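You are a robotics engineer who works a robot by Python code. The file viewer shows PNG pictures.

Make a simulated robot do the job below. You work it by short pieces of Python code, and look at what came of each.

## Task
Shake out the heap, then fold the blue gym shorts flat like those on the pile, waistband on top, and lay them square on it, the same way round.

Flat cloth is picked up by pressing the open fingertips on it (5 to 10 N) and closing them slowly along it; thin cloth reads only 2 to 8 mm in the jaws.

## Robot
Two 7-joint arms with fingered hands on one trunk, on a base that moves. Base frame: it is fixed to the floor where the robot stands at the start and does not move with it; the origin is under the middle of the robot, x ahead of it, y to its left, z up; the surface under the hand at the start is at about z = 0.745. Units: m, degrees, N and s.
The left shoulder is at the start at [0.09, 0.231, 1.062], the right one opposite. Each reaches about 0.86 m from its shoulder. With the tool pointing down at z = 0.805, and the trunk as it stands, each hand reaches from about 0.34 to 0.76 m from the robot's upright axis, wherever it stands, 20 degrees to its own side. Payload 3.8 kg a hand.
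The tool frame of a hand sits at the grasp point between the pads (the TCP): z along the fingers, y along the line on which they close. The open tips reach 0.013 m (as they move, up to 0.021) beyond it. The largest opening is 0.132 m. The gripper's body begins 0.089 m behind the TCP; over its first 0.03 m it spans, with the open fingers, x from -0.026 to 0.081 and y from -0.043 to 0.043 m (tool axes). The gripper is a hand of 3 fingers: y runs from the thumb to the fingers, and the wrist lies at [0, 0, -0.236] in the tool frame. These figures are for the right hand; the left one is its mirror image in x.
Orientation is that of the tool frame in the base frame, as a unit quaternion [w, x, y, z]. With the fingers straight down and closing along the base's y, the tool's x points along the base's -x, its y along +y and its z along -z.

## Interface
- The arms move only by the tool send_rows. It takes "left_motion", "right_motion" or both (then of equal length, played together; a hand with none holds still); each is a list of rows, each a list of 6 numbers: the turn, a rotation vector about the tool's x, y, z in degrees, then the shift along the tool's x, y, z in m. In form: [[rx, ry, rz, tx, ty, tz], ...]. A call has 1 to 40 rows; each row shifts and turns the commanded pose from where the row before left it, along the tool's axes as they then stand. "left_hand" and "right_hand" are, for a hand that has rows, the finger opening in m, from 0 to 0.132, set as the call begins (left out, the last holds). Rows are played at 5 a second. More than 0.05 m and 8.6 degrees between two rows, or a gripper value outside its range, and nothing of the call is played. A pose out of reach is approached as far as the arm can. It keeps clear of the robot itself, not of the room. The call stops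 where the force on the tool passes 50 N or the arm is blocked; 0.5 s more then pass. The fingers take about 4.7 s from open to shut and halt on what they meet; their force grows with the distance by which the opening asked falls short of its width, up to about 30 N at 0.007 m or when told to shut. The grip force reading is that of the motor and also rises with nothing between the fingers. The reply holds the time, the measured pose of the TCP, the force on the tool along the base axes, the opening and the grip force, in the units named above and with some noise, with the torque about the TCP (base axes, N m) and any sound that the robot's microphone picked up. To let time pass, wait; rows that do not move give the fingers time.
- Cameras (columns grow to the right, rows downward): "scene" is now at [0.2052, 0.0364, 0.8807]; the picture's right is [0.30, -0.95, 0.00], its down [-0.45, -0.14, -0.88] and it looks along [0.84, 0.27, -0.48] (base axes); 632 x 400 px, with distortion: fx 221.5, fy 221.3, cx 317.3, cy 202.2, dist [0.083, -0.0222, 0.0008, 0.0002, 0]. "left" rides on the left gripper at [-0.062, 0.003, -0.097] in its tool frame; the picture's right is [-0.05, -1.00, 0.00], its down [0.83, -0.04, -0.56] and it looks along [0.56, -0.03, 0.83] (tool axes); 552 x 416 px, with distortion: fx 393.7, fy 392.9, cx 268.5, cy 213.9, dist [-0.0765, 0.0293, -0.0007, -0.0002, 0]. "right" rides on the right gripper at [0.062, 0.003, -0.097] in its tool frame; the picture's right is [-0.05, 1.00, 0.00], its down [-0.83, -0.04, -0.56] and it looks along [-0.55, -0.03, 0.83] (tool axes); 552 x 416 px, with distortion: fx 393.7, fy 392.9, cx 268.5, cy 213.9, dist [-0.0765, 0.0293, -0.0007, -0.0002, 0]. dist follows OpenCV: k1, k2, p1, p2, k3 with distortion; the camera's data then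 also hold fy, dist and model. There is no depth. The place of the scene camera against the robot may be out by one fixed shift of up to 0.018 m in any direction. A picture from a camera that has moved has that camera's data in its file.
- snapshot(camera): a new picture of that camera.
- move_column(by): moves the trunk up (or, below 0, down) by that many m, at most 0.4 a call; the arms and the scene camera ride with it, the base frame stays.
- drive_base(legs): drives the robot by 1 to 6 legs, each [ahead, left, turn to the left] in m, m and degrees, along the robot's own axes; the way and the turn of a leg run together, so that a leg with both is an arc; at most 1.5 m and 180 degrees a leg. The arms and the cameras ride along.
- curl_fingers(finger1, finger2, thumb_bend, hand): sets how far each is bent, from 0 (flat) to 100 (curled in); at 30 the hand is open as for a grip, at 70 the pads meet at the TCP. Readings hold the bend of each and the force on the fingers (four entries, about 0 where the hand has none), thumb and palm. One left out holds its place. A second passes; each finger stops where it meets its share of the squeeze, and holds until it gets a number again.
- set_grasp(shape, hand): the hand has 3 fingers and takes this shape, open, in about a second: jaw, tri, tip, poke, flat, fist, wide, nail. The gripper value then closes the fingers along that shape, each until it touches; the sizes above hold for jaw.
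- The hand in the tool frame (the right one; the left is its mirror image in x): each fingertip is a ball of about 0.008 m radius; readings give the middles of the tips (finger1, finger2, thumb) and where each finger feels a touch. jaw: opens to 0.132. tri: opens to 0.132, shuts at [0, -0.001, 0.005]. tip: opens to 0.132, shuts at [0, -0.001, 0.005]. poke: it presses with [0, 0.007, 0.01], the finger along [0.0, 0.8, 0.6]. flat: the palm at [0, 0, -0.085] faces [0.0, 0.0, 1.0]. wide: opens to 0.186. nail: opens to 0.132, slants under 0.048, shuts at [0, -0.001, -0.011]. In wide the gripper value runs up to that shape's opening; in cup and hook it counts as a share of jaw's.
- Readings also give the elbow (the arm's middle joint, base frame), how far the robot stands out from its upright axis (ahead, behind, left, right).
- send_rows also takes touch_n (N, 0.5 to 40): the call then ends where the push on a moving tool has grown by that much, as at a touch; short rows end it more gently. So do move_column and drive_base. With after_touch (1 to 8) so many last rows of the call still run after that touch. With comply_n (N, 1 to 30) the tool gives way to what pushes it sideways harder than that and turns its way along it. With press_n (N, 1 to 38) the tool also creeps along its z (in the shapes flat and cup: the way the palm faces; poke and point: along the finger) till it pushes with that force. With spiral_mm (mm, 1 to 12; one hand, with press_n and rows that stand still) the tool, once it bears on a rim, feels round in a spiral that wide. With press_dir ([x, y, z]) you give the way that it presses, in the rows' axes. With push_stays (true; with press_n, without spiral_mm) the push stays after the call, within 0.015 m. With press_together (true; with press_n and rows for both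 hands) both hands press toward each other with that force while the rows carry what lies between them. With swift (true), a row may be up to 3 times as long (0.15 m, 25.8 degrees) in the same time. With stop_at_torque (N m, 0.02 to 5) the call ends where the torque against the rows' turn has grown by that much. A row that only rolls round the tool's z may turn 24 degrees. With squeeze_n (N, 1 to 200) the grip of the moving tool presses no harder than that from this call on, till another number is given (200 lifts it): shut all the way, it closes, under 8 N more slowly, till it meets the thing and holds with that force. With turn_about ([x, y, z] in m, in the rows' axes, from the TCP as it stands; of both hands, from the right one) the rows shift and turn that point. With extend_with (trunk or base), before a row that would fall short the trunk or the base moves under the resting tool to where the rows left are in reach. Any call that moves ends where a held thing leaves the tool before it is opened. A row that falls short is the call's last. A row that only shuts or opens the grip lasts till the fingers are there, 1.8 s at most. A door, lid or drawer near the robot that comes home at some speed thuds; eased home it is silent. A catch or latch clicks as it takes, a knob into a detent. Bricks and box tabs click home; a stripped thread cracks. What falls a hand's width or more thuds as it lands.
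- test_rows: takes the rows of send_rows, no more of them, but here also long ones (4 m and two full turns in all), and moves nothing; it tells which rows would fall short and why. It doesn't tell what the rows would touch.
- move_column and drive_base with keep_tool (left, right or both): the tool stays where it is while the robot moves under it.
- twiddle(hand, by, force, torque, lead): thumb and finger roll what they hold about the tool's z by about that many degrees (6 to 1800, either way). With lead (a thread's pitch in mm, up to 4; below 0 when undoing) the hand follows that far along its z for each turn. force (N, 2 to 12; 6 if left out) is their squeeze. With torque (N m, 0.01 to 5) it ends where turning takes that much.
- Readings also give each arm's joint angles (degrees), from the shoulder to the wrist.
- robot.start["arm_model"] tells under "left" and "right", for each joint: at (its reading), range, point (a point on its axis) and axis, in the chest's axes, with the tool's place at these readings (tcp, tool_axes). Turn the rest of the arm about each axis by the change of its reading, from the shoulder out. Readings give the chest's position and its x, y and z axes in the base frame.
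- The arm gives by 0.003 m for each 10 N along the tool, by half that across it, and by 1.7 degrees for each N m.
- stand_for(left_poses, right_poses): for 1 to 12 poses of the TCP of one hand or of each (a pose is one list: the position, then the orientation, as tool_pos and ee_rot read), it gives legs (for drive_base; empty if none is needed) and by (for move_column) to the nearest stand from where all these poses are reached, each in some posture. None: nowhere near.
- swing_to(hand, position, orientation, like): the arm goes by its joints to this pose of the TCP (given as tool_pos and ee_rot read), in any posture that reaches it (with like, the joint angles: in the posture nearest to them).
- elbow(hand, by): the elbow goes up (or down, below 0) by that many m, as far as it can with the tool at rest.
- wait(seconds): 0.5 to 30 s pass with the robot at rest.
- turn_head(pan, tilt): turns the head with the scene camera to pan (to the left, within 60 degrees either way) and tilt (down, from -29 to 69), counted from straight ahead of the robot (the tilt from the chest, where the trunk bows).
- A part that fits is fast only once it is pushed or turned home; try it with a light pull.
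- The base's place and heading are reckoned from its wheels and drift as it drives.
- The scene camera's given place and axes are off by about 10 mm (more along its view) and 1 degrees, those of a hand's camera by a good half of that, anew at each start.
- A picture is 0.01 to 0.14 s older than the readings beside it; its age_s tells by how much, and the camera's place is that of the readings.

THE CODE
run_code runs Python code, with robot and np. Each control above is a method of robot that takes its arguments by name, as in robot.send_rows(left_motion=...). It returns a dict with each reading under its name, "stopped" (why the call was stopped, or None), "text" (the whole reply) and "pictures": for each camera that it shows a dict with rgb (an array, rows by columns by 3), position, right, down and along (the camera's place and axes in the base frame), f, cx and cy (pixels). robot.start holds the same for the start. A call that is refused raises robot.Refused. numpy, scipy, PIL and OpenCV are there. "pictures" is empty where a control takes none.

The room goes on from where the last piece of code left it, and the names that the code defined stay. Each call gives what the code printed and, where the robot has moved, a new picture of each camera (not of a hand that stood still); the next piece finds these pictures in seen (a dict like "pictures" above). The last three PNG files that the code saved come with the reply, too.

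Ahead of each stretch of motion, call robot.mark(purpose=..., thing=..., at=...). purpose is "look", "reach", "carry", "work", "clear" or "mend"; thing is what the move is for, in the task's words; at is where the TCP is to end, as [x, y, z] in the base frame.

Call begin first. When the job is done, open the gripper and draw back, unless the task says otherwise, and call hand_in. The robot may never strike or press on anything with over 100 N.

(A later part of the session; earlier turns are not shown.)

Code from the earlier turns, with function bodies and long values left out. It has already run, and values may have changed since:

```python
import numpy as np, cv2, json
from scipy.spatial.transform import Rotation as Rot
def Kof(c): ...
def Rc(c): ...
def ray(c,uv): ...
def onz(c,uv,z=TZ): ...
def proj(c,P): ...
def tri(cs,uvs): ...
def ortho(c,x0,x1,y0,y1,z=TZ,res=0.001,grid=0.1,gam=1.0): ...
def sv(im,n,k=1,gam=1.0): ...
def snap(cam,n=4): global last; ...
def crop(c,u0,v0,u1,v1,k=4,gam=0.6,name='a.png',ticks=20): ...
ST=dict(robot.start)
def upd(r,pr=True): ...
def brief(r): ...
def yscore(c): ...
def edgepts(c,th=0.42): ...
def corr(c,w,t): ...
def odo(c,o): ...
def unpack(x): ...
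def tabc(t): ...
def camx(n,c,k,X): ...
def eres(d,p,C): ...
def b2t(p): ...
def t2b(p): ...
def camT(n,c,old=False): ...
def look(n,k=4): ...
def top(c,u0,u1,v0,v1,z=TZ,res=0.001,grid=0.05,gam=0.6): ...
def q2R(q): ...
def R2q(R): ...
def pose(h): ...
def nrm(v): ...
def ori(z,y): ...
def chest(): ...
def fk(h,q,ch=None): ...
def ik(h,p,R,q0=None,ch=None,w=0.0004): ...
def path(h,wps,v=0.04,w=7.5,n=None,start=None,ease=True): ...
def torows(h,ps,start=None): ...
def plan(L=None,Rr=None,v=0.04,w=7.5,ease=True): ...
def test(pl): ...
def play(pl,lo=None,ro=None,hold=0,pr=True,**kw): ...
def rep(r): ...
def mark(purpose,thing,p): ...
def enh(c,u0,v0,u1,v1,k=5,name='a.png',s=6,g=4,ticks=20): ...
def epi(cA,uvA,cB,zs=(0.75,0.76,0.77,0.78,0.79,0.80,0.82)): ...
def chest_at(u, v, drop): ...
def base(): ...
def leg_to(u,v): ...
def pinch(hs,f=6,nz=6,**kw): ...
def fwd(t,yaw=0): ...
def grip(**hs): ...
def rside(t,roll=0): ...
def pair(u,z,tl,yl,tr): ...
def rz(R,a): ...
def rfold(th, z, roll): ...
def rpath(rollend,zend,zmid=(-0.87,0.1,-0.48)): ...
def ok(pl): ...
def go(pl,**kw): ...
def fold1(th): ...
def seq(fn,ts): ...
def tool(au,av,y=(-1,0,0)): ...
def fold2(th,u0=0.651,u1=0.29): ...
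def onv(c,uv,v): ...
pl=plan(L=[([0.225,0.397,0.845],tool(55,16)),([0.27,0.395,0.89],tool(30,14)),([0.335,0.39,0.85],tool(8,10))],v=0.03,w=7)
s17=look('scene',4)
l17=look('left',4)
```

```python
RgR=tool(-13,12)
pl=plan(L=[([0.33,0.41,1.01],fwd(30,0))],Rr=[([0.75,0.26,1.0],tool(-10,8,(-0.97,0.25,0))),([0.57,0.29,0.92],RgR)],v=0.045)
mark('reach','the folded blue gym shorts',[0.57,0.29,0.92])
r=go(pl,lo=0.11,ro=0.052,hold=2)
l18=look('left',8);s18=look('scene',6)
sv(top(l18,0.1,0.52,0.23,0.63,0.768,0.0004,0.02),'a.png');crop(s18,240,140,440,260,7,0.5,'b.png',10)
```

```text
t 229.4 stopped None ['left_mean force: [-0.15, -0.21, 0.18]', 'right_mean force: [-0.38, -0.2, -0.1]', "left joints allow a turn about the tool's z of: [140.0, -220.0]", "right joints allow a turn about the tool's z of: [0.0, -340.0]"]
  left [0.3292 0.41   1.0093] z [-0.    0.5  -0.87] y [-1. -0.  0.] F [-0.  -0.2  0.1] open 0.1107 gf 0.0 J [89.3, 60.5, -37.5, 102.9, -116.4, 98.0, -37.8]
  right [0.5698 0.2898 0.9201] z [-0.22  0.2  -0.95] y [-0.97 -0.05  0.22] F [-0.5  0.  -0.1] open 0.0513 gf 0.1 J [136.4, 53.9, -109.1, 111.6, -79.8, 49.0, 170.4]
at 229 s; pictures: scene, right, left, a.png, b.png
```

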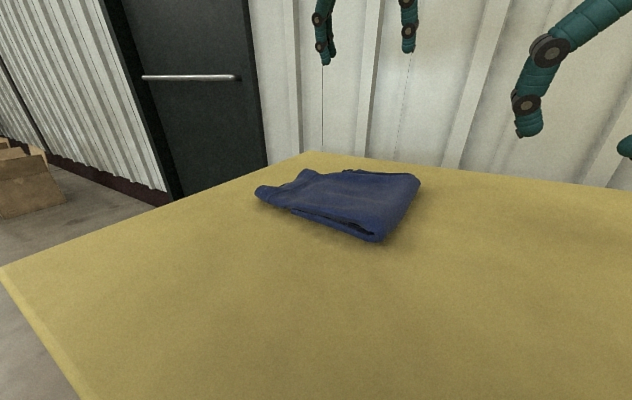

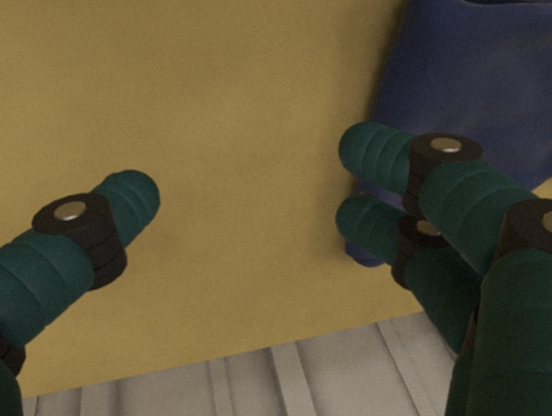

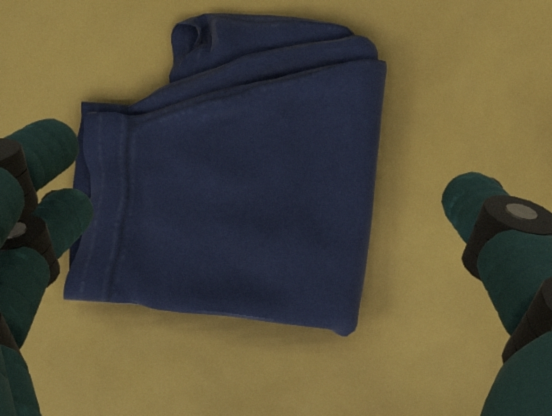

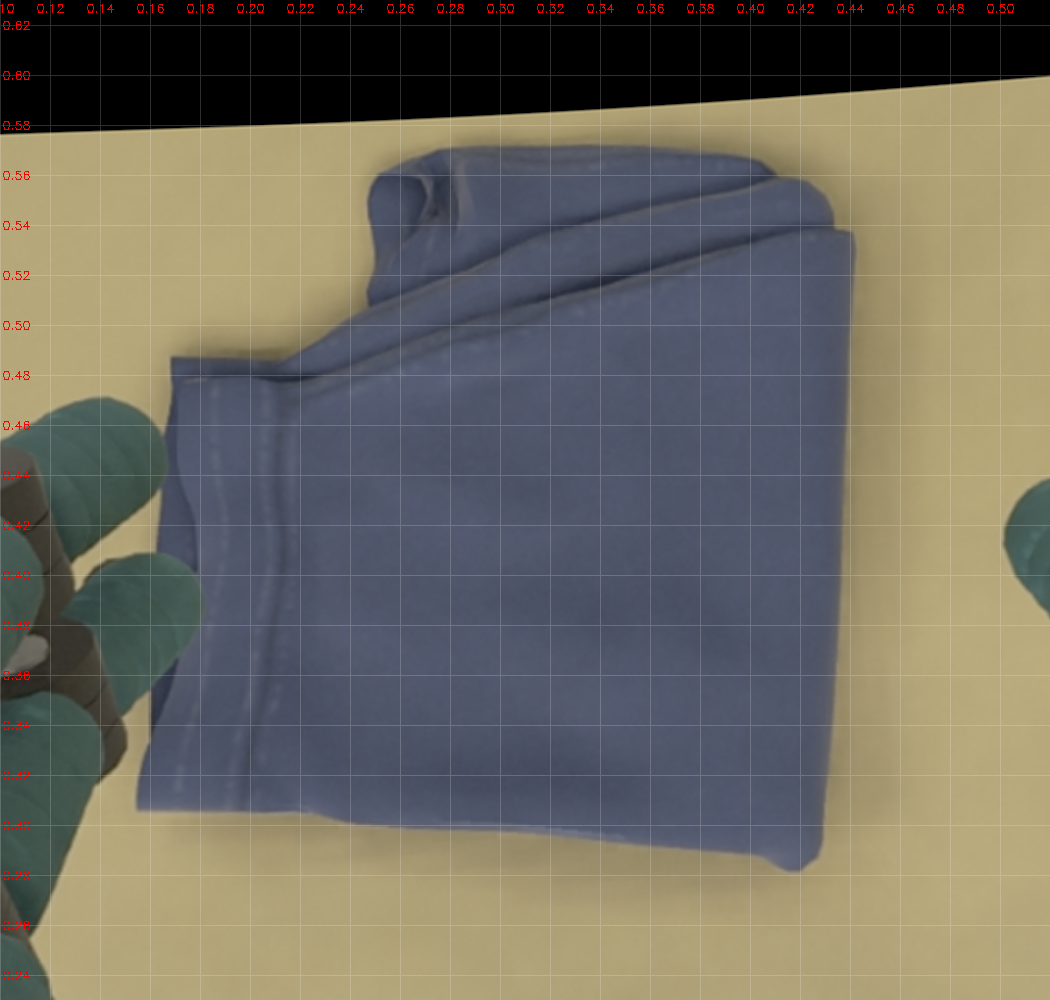

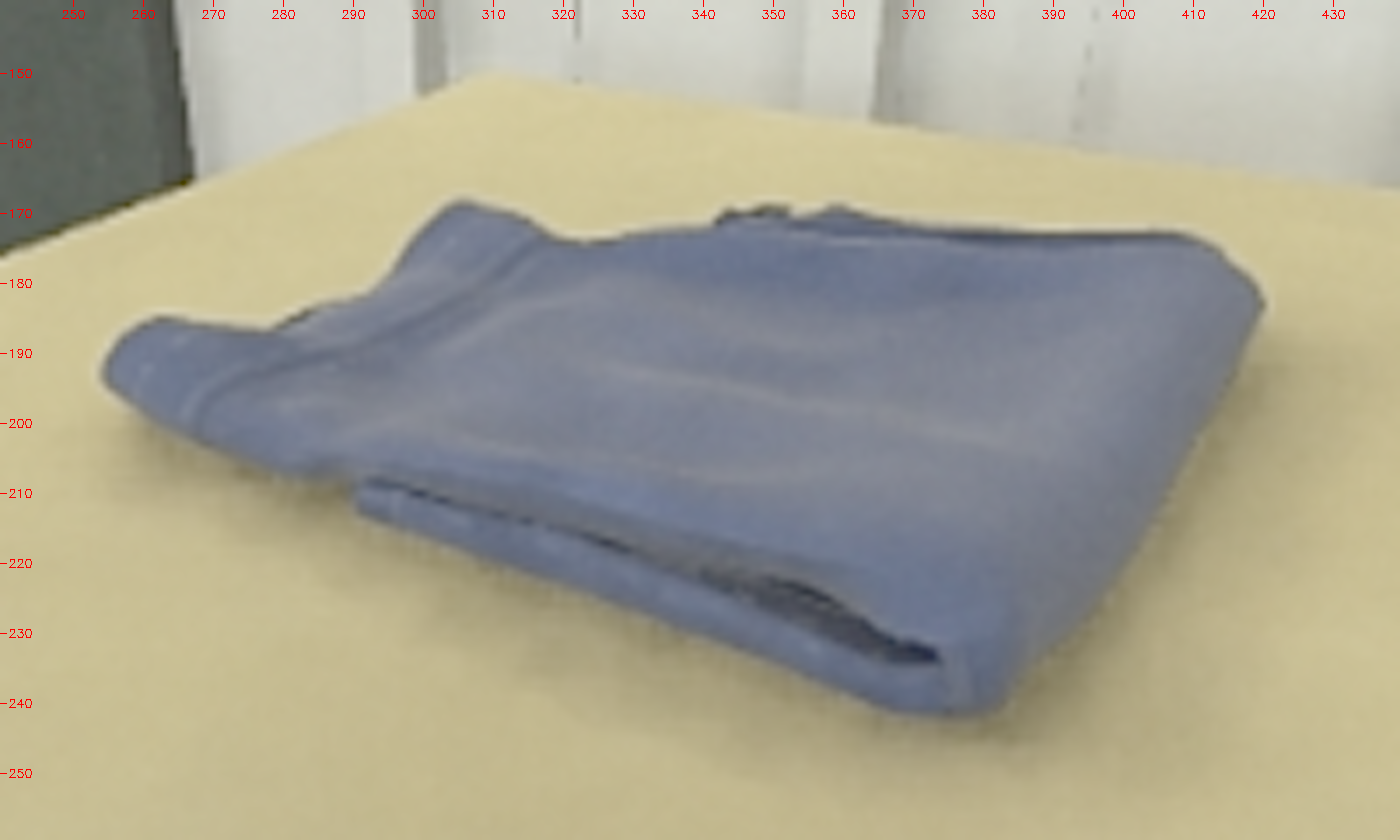

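```python
def RZ(a): return Rot.from_euler('z',a,degrees=True).as_matrix()
gL=np.array([0.418,0.492,0.768]);gR=np.array([0.408,0.322,0.768])
RgL=RZ(-3)@tool(-11,17);RgR=RZ(-3)@tool(-13,12)
F0=np.array([0.428,0.285,0]);G0=np.array([1.501,0.269,0]);ROT=16
def topile(p,R,back=0,z=None,sh=0):
    q=G0+RZ(ROT)@(p-F0)-back*np.array([np.cos(np.radians(13)),np.sin(np.radians(13)),0]);q[2]=z;q[0]-=sh
    return q,RZ(ROT)@R
for U in(1.45,1.50,1.55):
    sh=U-base()[0][0]
    Lw=[(gL+[0,0,0.08],RgL),(gL,RgL),topile(gL,RgL,0.22,1.0,sh),topile(gL,RgL,0.1,0.9,sh),topile(gL,RgL,0,0.825,sh)]
    Rw=[(gR+[0,0,0.08],RgR),(gR,RgR),topile(gR,RgR,0.22,1.0,sh),topile(gR,RgR,0.1,0.9,sh),topile(gR,RgR,0,0.825,sh)]
    print(U,ok({'left':Lw,'right':Rw}))
```

```text
1.45 True
1.5 True
1.55 True
at 229 s; pictures: scene
```

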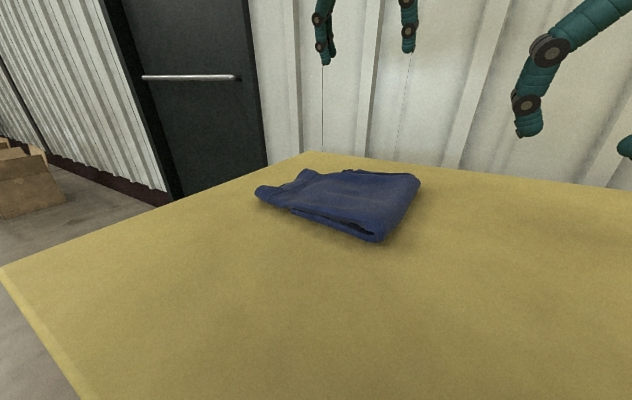

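```python
pl=plan(L=[(gL+[-0.005,-0.015,0.11],RgL),(gL+[0.003,0,0.04],RgL)],Rr=[(gR+[0.03,-0.01,0.095],RgR),(gR+[0.003,0,0.04],RgR)],v=0.035)
mark('reach','the folded blue gym shorts',gR)
r=go(pl,lo=0.054,ro=0.054,hold=1)
l19=look('left',4);r19=look('right',4);s19=look('scene',4)
sv(np.hstack([l19['rgb'],r19['rgb']]),'a.png',1.4,0.5);crop(s19,300,120,480,260,7,0.5,'b.png',10)
sv(np.hstack([top(l19,0.36,0.48,0.40,0.57,0.765,0.00025,0.02),top(r19,0.36,0.48,0.26,0.43,0.765,0.00025,0.02)]),'c.png')
```

```text
t 231.7 stopped None ["left joints allow a turn about the tool's z of: [130.0, -150.0]", "right joints allow a turn about the tool's z of: [30.0, -350.0]"]
  left [0.4221 0.4918 0.8078] z [-0.17  0.3  -0.94] y [-0.98 -0.    0.17] F [-0.2  0.1  0.2] open 0.0537 gf 0.1 J [94.0, 28.9, -57.7, 56.1, -128.6, 85.2, -47.3]
  right [0.4114 0.3218 0.8079] z [-0.2   0.21 -0.96] y [-0.98  0.01  0.21] F [-0.  -0.4 -0.2] open 0.0537 gf 0.2 J [135.4, 15.0, -123.6, 79.3, -64.6, 34.2, 172.1]
at 232 s; pictures: scene, right, left, a.png, b.png, c.png
```

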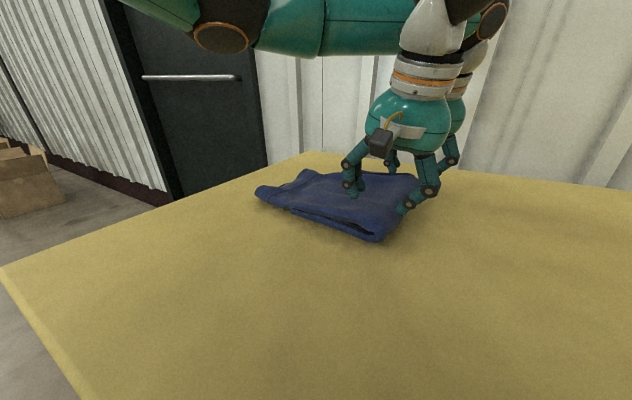

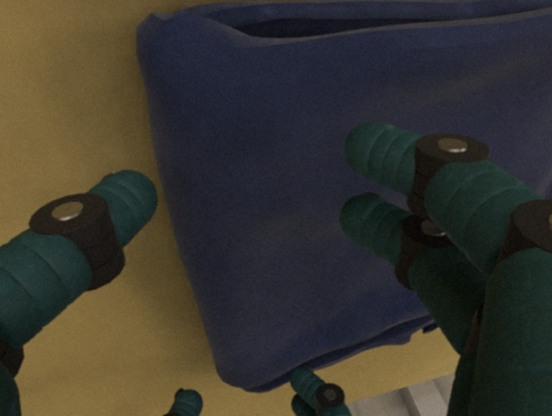

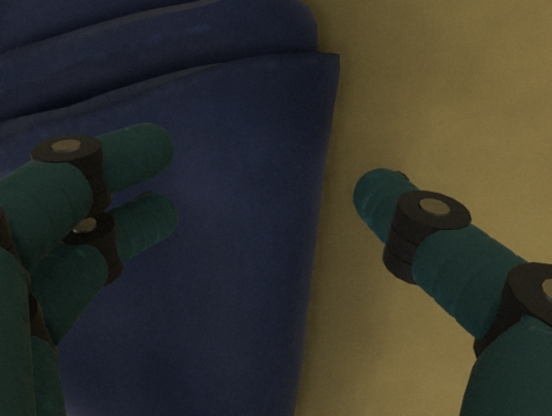

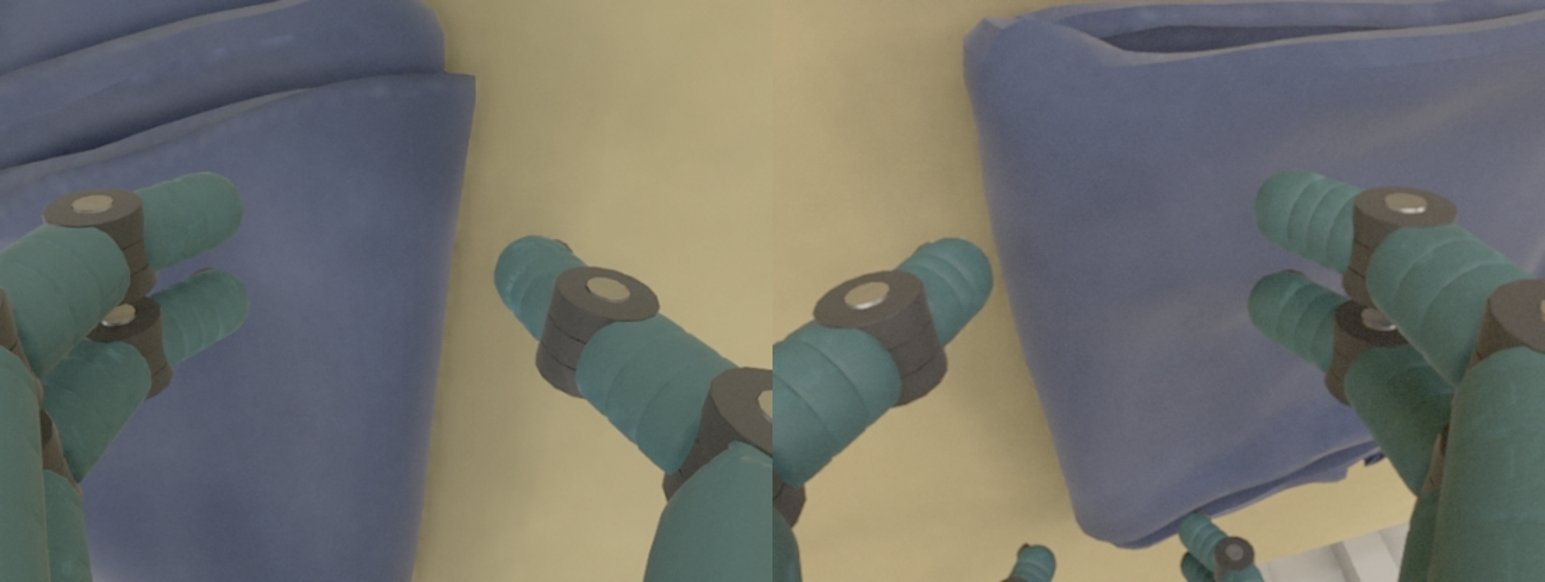

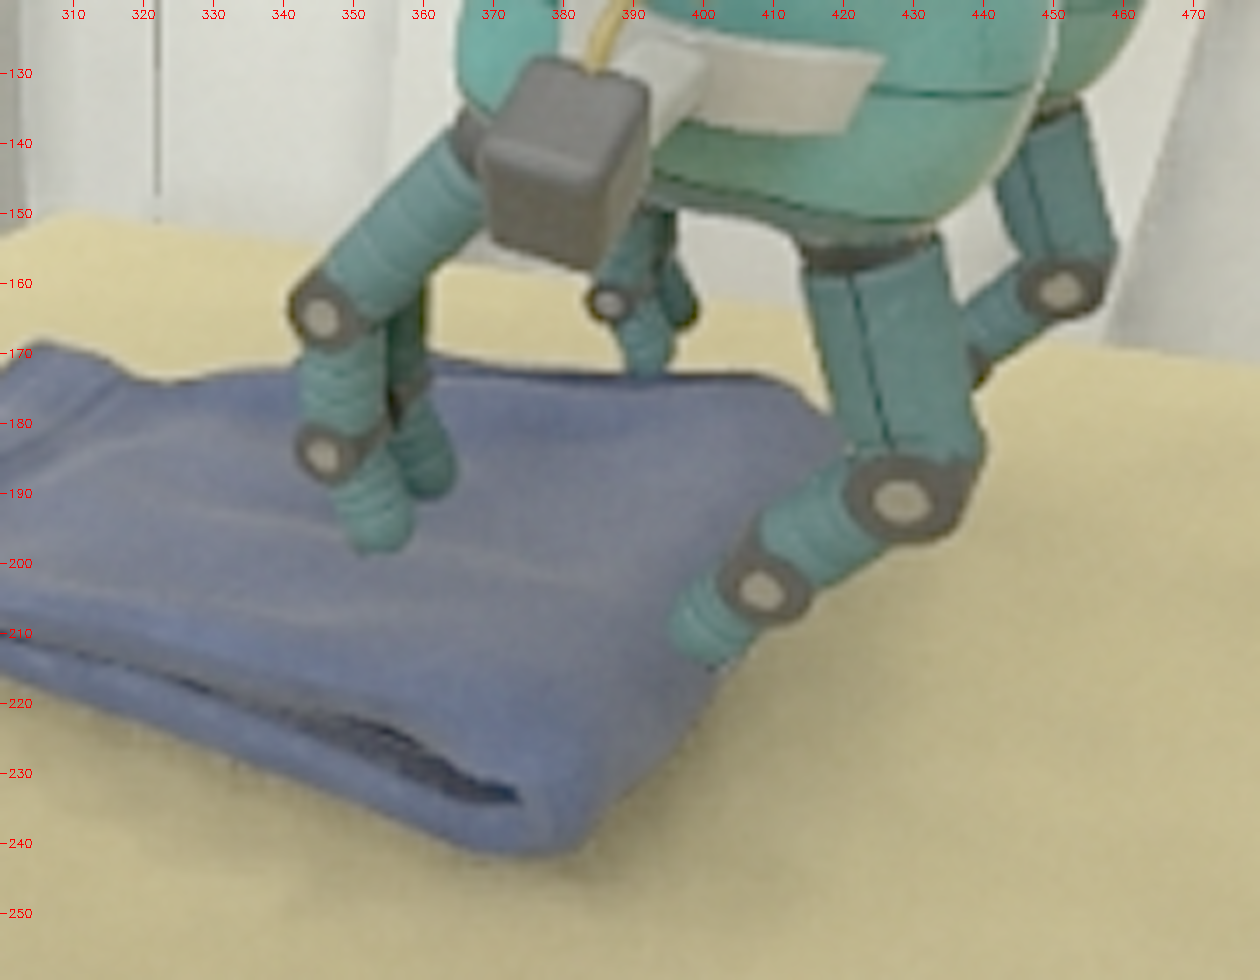

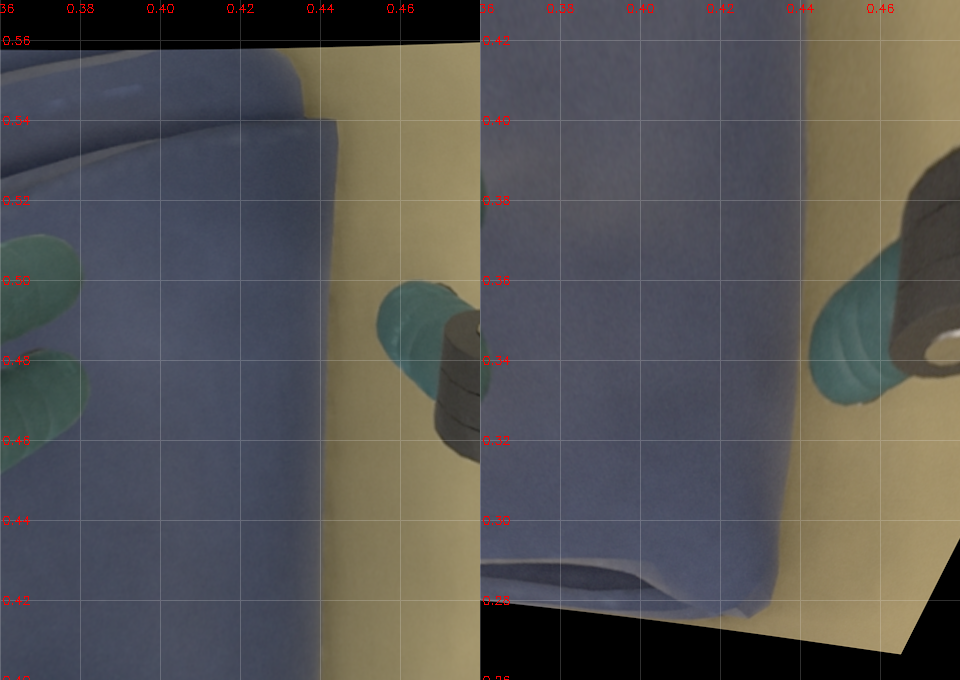

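```python
gL=np.array([0.422,0.492,0.772]);gR=np.array([0.418,0.322,0.772])
pl=plan(L=[(gL+[0,0,0.018],RgL),(gL,RgL)],Rr=[(gR+[0,0,0.02],RgR),(gR,RgR)],v=0.012,ease=False)
r=go(pl,pr=False)
pd=nrm(RgL.T@[0,0,-1.]+RgR.T@[0,0,-1.])
pinch(['left','right'],f=7,nz=6,press_dir=[float(a) for a in pd])
l19=look('left',4);r19=look('right',4);s19=look('scene',4)
sv(np.hstack([l19['rgb'],r19['rgb']]),'a.png',1.4,0.5);crop(s19,240,120,480,260,6,0.5,'b.png',10)
```

```text
t 234.5 stopped None ['left_mean force: [0.31, -0.96, 3.99]', 'left_touch: [-, -, [0.0055, -0.0389, 0.0145]]', 'right_mean force: [0.35, -0.8, 3.15]', 'right_touch: [-, -, [0.0047, -0.0395, 0.014]]', "left joints allow a turn about the tool's z of: [130.0, -170.0]", "right joints allow a turn about the tool's z of: [30.0, -350.0]"]
  left [0.422  0.4943 0.7682] z [-0.16  0.29 -0.94] y [-0.99  0.    0.17] F [ 0.2 -2.   8.7] open 0.0531 gf 0.1 J [92.2, 26.0, -59.0, 50.0, -129.3, 80.1, -49.0]
  right [0.4167 0.3243 0.7653] z [-0.21  0.22 -0.95] y [-0.98  0.01  0.21] F [ 0.8 -1.1  6.2] open 0.0539 gf 0.1 J [132.4, 11.4, -128.7, 76.9, -64.1, 28.8, 172.3]
t 237.5 stopped None ['left_mean force: [-1.53, -1.65, 7.83]', 'right_mean force: [-2.4, 1.27, 7.2]', "left joints allow a turn about the tool's z of: [130.0, -170.0]", "right joints allow a turn about the tool's z of: [30.0, -350.0]"]
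  left [0.4194 0.4952 0.7678] z [-0.17  0.3  -0.94] y [-0.98 -0.    0.18] F [-2.1 -1.3  7.5] open 0.0139 gf 30.2 J [92.3, 25.9, -59.3, 49.9, -129.7, 80.2, -48.7]
  right [0.4144 0.3255 0.763 ] z [-0.22  0.22 -0.95] y [-0.97  0.    0.23] F [-2.3  1.3  7.1] open 0.0139 gf 30.0 J [132.2, 11.3, -129.0, 76.9, -64.6, 27.5, 172.8]
left [[-0.0125, 0.0129, 0.0055], [0.0117, 0.0186, 0.0032], [-0.0001, -0.0076, 0.0008]] [0.0, 0.1, 0.1, 0.0, 0.1, 0.1]
right [[0.0123, 0.0162, 0.004], [-0.0117, 0.0133, 0.0036], [0.0004, -0.0103, 0.0012]] [0.0, 0.1, 0.0, 0.1, 0.0, 0.0]
at 238 s; pictures: scene, right, left, a.png, b.png
```

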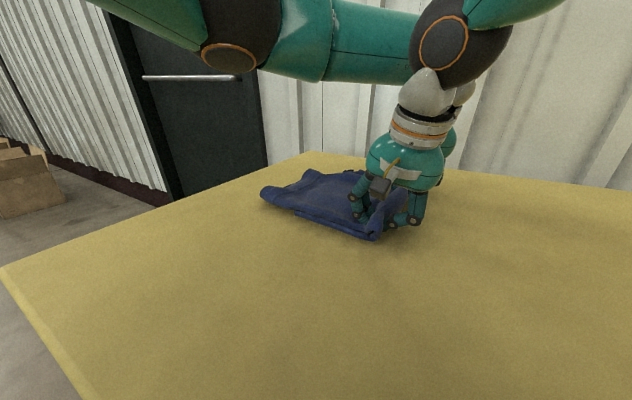

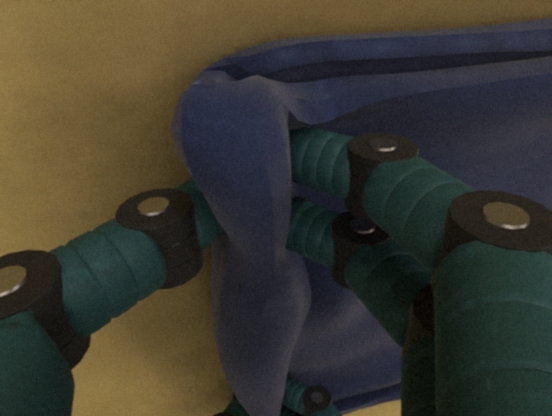

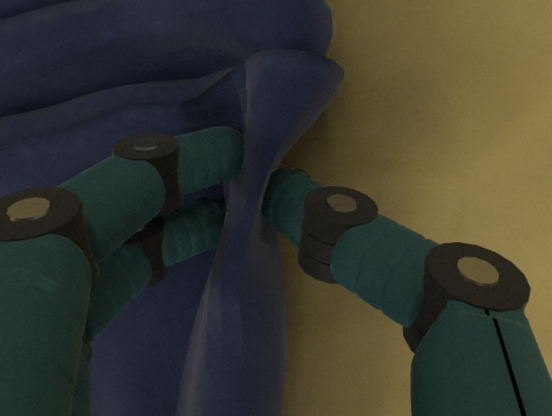

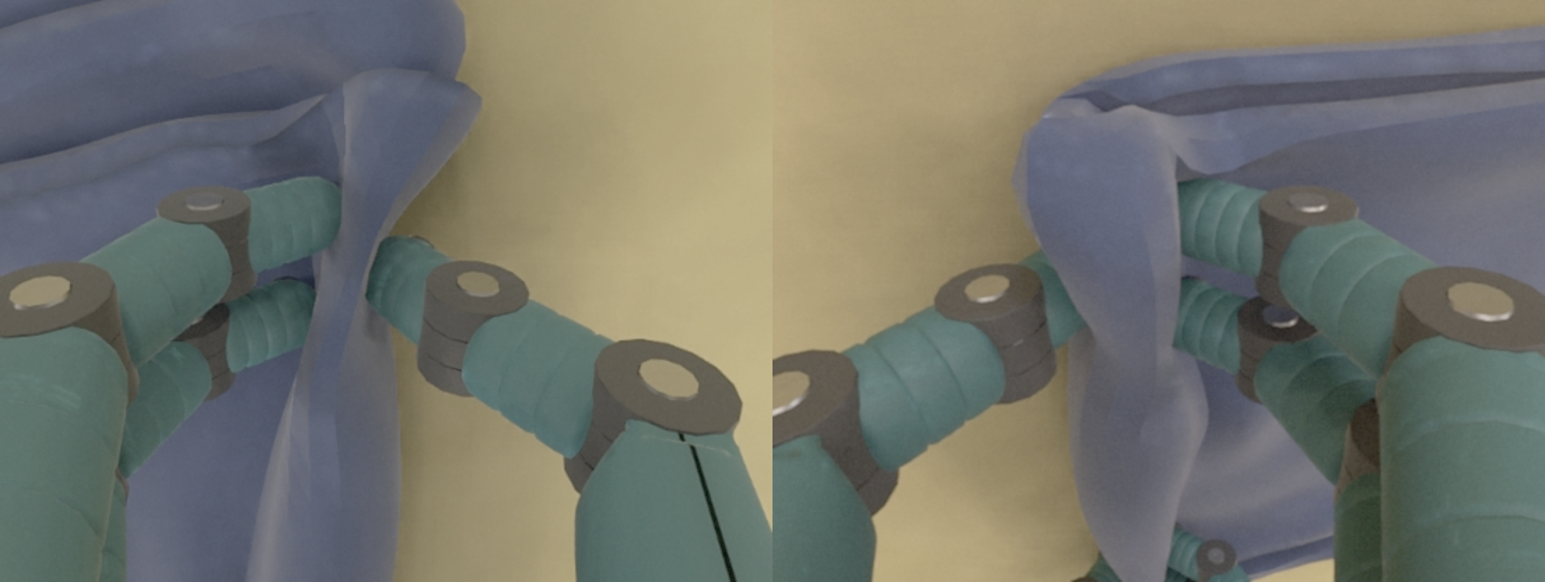

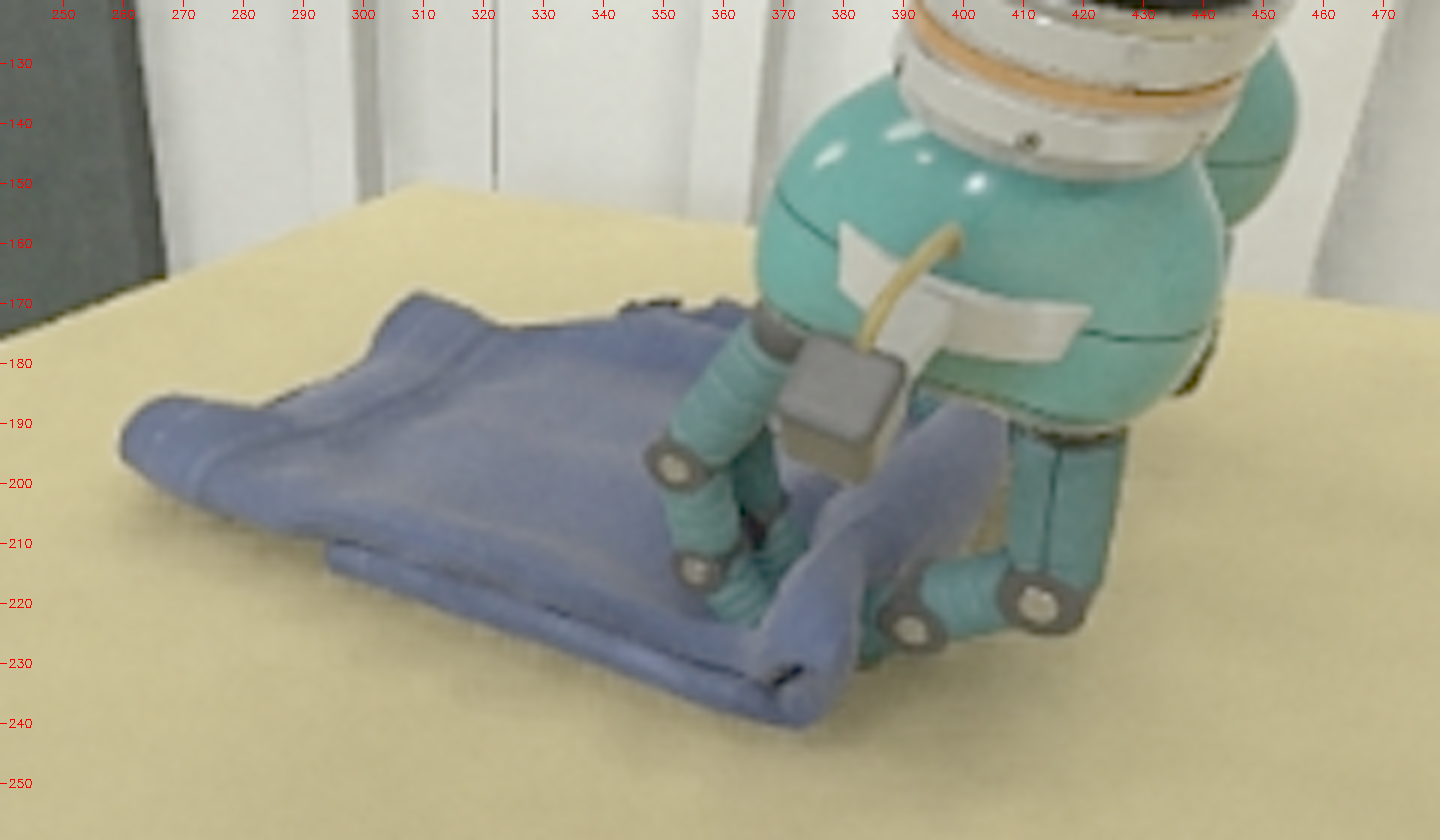

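```python
gL,RgL=pose('left');gR,RgR=pose('right')
mark('carry','the folded blue gym shorts to the pile',gR+[-0.04,-0.02,0.12])
pl=plan(L=[(gL+[-0.005,0,0.03],RgL),(gL+[-0.04,-0.015,0.13],RgL)],Rr=[(gR+[-0.005,0,0.032],RgR),(gR+[-0.04,-0.015,0.133],RgR)],v=0.025)
r=go(pl,hold=1)
l19=look('left',2);r19=look('right',2);s19=look('scene',4)
sv(np.hstack([l19['rgb'],r19['rgb']]),'a.png',1.4,0.5);crop(s19,240,60,480,260,5,0.5,'b.png',10)
```

```text
t 239.8 stopped None ["left joints allow a turn about the tool's z of: [130.0, -150.0]", "right joints allow a turn about the tool's z of: [40.0, -350.0]"]
  left [0.3796 0.48   0.8935] z [-0.17  0.29 -0.94] y [-0.98 -0.    0.18] F [-0.1 -2.4 -0.8] open 0.013 gf 30.2 J [97.8, 39.1, -55.2, 67.1, -122.3, 94.3, -47.8]
  right [0.374  0.3106 0.8911] z [-0.21  0.22 -0.95] y [-0.98  0.01  0.22] F [-0.4  2.1 -1.1] open 0.0099 gf 30.0 J [143.6, 14.8, -118.8, 77.5, -56.0, 41.7, 168.8]
at 240 s; pictures: scene, right, left, a.png, b.png
```

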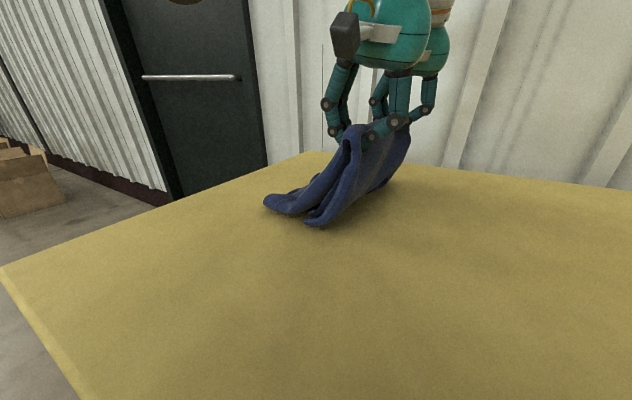

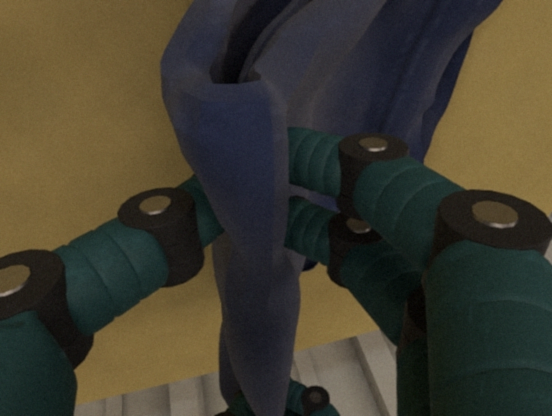

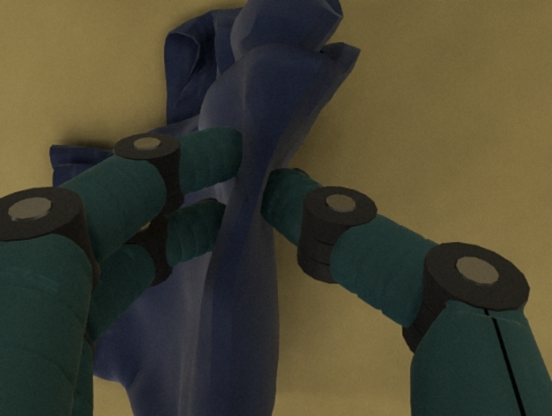

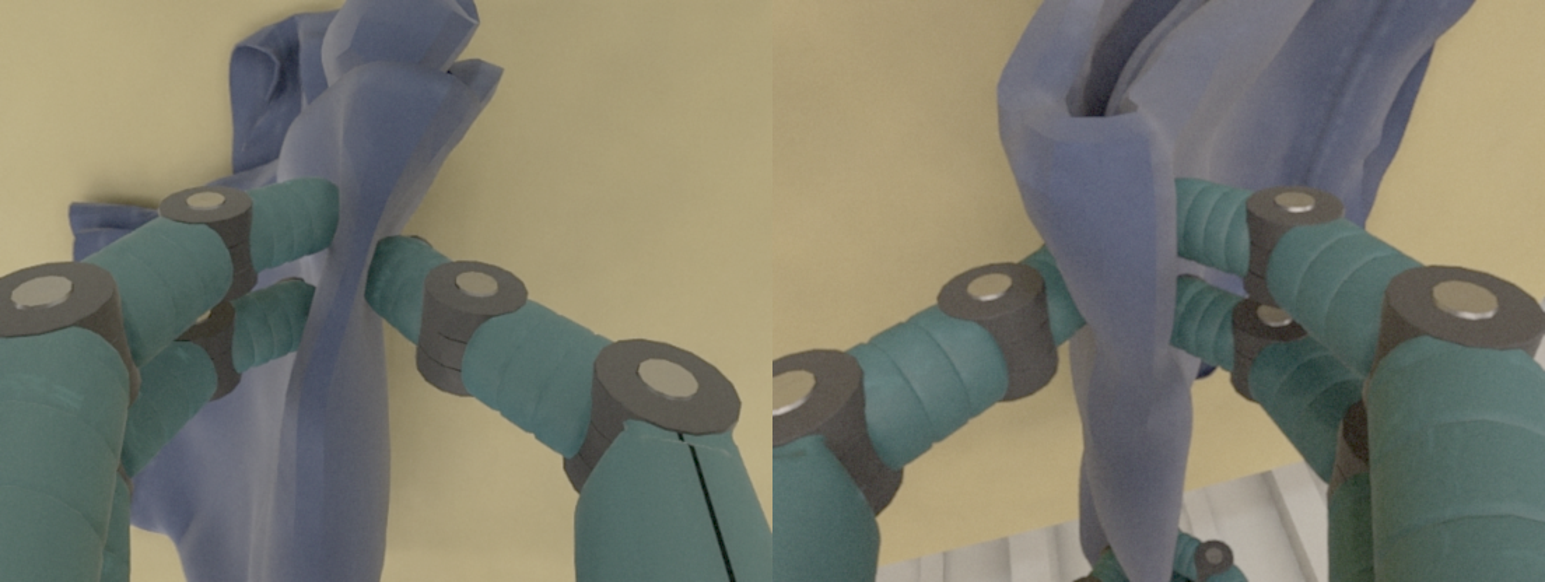

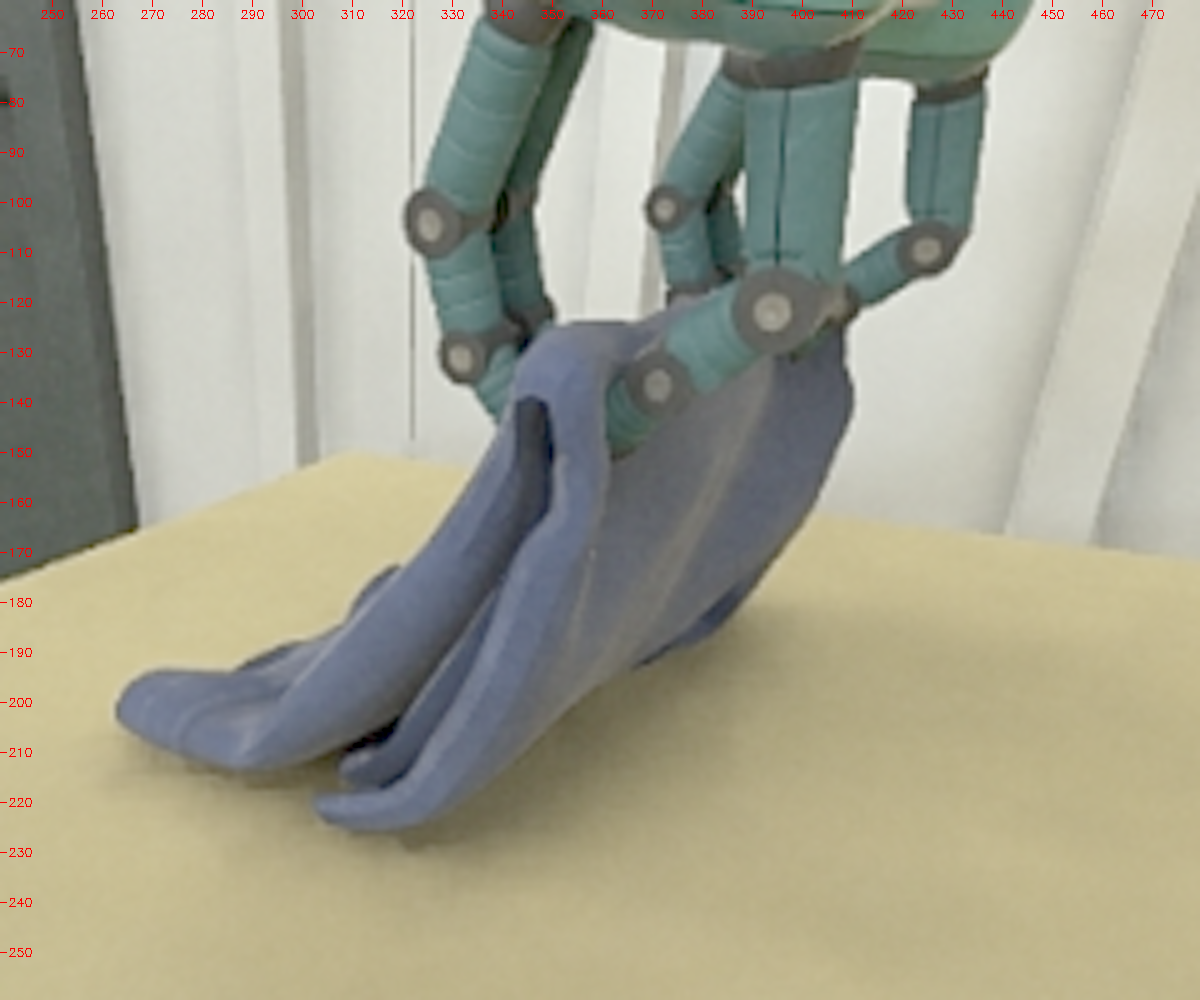

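```python
print(gL,gR,F0,G0,ROT)
print(RgL,RgR)
print(pose('left'),pose('right'),base())
```

```text
[0.4194 0.4952 0.7678] [0.4144 0.3255 0.763 ] [0.428 0.285 0.   ] [1.501 0.269 0.   ] 16
[[-0.0495 -0.9837 -0.1728]
 [-0.955  -0.004   0.2965]
 [-0.2924  0.1797 -0.9393]] [[-0.0535 -0.974  -0.2202]
 [-0.9752  0.0035  0.2215]
 [-0.2149  0.2266 -0.95  ]]
(array([0.3796, 0.48  , 0.8935]), array([[-0.0472, -0.9842, -0.1705],
       [-0.9568, -0.0045,  0.2908],
       [-0.287 ,  0.1769, -0.9415]])) (array([0.374 , 0.3106, 0.8911]), array([[-0.0537, -0.9761, -0.2105],
       [-0.9755,  0.0062,  0.2199],
       [-0.2134,  0.2171, -0.9525]])) (array([ 0.5431, -0.2026]), np.float64(90.30999134748063))
at 240 s; pictures: none, as the robot has not moved
```

```python
cs=look('scene');sv(cs['rgb'],'s.png',2,0.7)
cl=look('left');cr=look('right');sv(np.hstack([cl['rgb'],cr['rgb']]),'h.png',1.2,0.7)
print(ST.keys())
```

```text
dict_keys(['stopped', 'text', 'time_s', 'left_tool_pos', 'left_ee_rot', 'left_contact_force', 'left_ft_torque', 'left_opening', 'left_gripper_force', 'left_shape', 'left_bend', 'left_finger forces', 'left_fingertips', 'left_joint angles', 'left_elbow', 'right_tool_pos', 'right_ee_rot', 'right_contact_force', 'right_ft_torque', 'right_opening', 'right_gripper_force', 'right_shape', 'right_bend', 'right_finger forces', 'right_fingertips', 'right_joint angles', 'right_elbow', 'trunk travel left (down, up)', 'robot x, y, heading', 'stands out', 'chest position', 'chest axes', 'head pan, tilt', 'pictures', 'arm_model', 'cut short', "left joints allow a turn about the tool's z of", 'left_mean force', 'right_mean force', "right joints allow a turn about the tool's z of", 'stopped in row 5 (left hand)', 'left hand out of reach, approached as far as the arm can', 'left_touch',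 'right_touch'])
at 240 s; pictures: s.png, h.png
```

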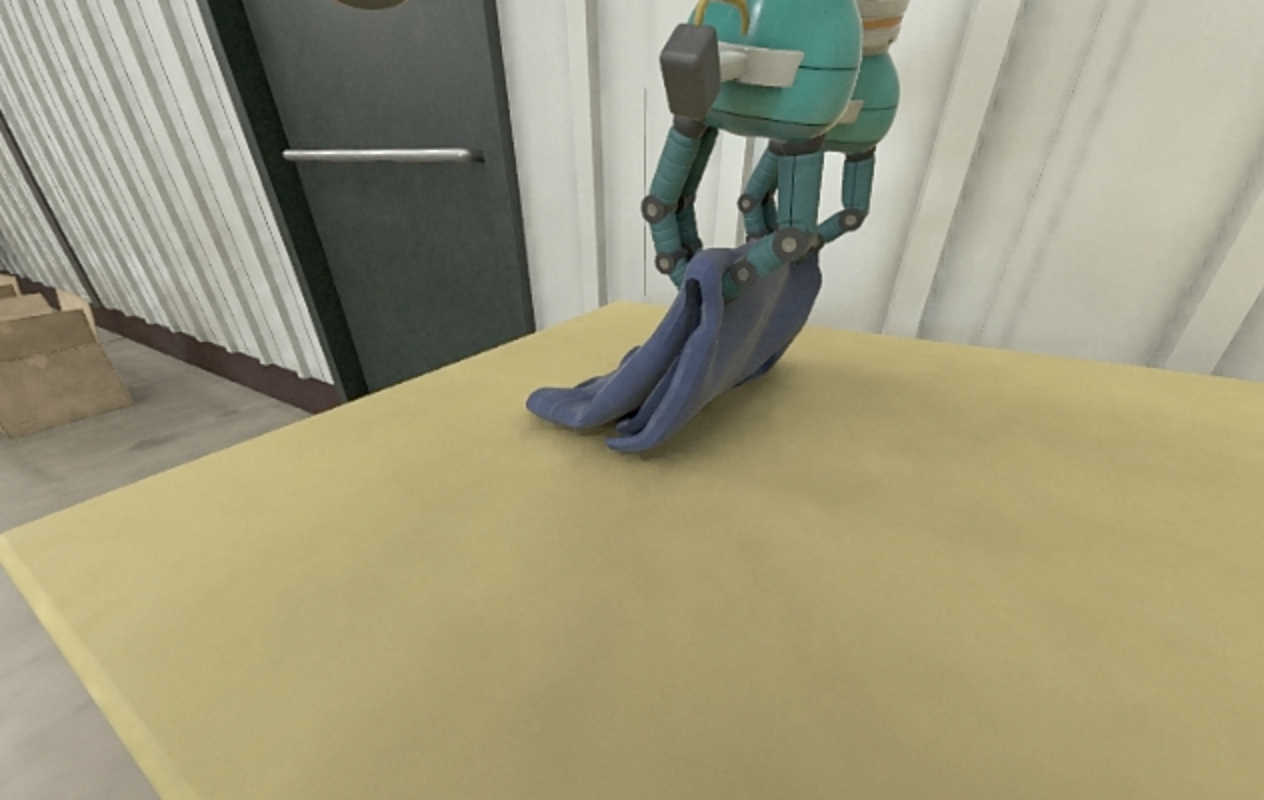

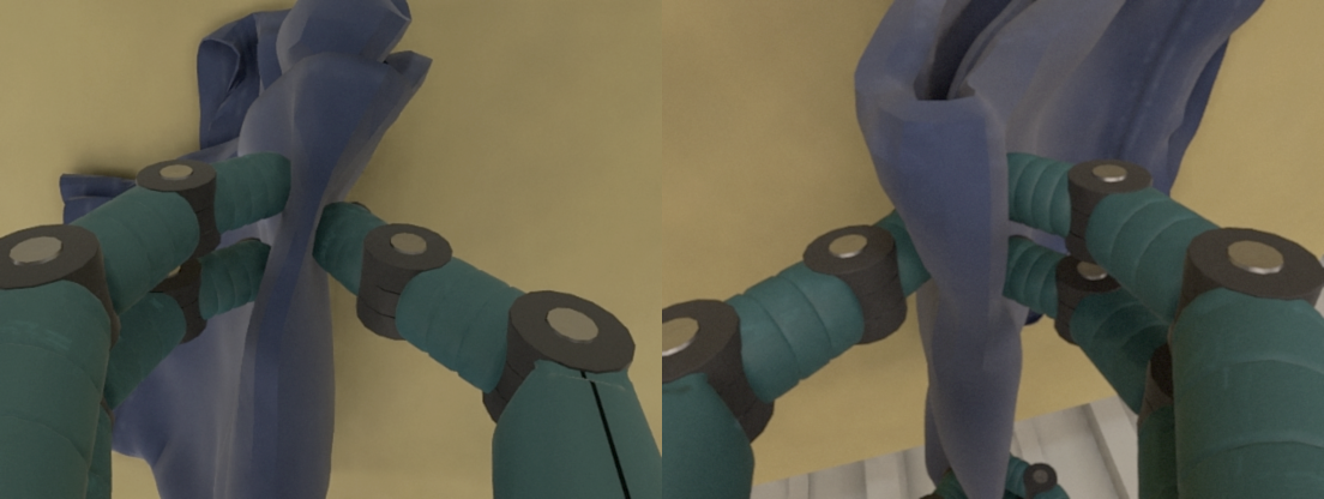

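```python
F0=np.array([0.440,0.285,0])
pL,RL=pose('left');pR,RR_=pose('right')
# keep the present relative placing of the hands
dLR=pL-pR;print(dLR,np.linalg.norm(dLR),gL-gR)
U=1.48;sh=U-base()[0][0]
for z,back in[(1.04,0.26),(1.06,0.26),(1.08,0.26),(1.06,0.30)]:
    a=topile(gR,RgR,back,z,sh);b=topile(gR+dLR,RgL,back,z+0.002,sh)
    print(z,back,a[0],b[0],ok(plan(L=[b],Rr=[a],v=0.03,w=4)))
print(ST['trunk travel left (down, up)'],ST['stands out'])
```

```text
[0.0056 0.1694 0.0024] 0.16954719107080493 [0.005  0.1697 0.0048]
1.04 0.26 [0.275  0.2424 1.04  ] [0.2337 0.4068 1.042 ] True
1.06 0.26 [0.275  0.2424 1.06  ] [0.2337 0.4068 1.062 ] True
1.08 0.26 [0.275  0.2424 1.08  ] [0.2337 0.4068 1.082 ] True
1.06 0.3 [0.236  0.2334 1.06  ] [0.1948 0.3978 1.062 ] True
[-0.407, 0.074] [0.73, 0.28, 0.39, 0.31]
at 240 s; pictures: scene
```

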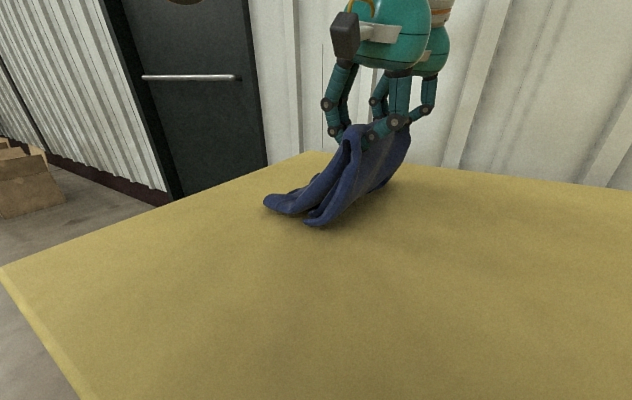

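```python
a=topile(gR,RgR,0.25,1.07,sh);b=topile(gR+dLR,RgL,0.25,1.072,sh)
mark('carry','blue gym shorts',a[0])
r=go(plan(L=[b],Rr=[a],v=0.03,w=4))
cs=look('scene');sv(cs['rgb'],'s.png',2,0.7)
cl=look('left');cr=look('right');sv(np.hstack([cl['rgb'],cr['rgb']]),'h.png',1.2,0.7)
```

```text
t 242.5 stopped None ["left joints allow a turn about the tool's z of: [130.0, -210.0]", "right joints allow a turn about the tool's z of: [40.0, -330.0]"]
  left [0.2425 0.4089 1.0707] z [-0.24  0.24 -0.94] y [-0.95 -0.27  0.17] F [ 0.7 -3.5 -1. ] open 0.0129 gf 30.3 J [116.6, 66.5, -66.6, 81.5, -98.6, 104.9, -37.9]
  right [0.2851 0.2454 1.0703] z [-0.27  0.15 -0.95] y [-0.94 -0.27  0.23] F [-1.4  3.4 -1.2] open 0.0092 gf 30.6 J [153.8, 11.0, -100.4, 59.7, -45.7, 66.1, 149.3]
at 244 s; pictures: scene, right, left, s.png, h.png
```

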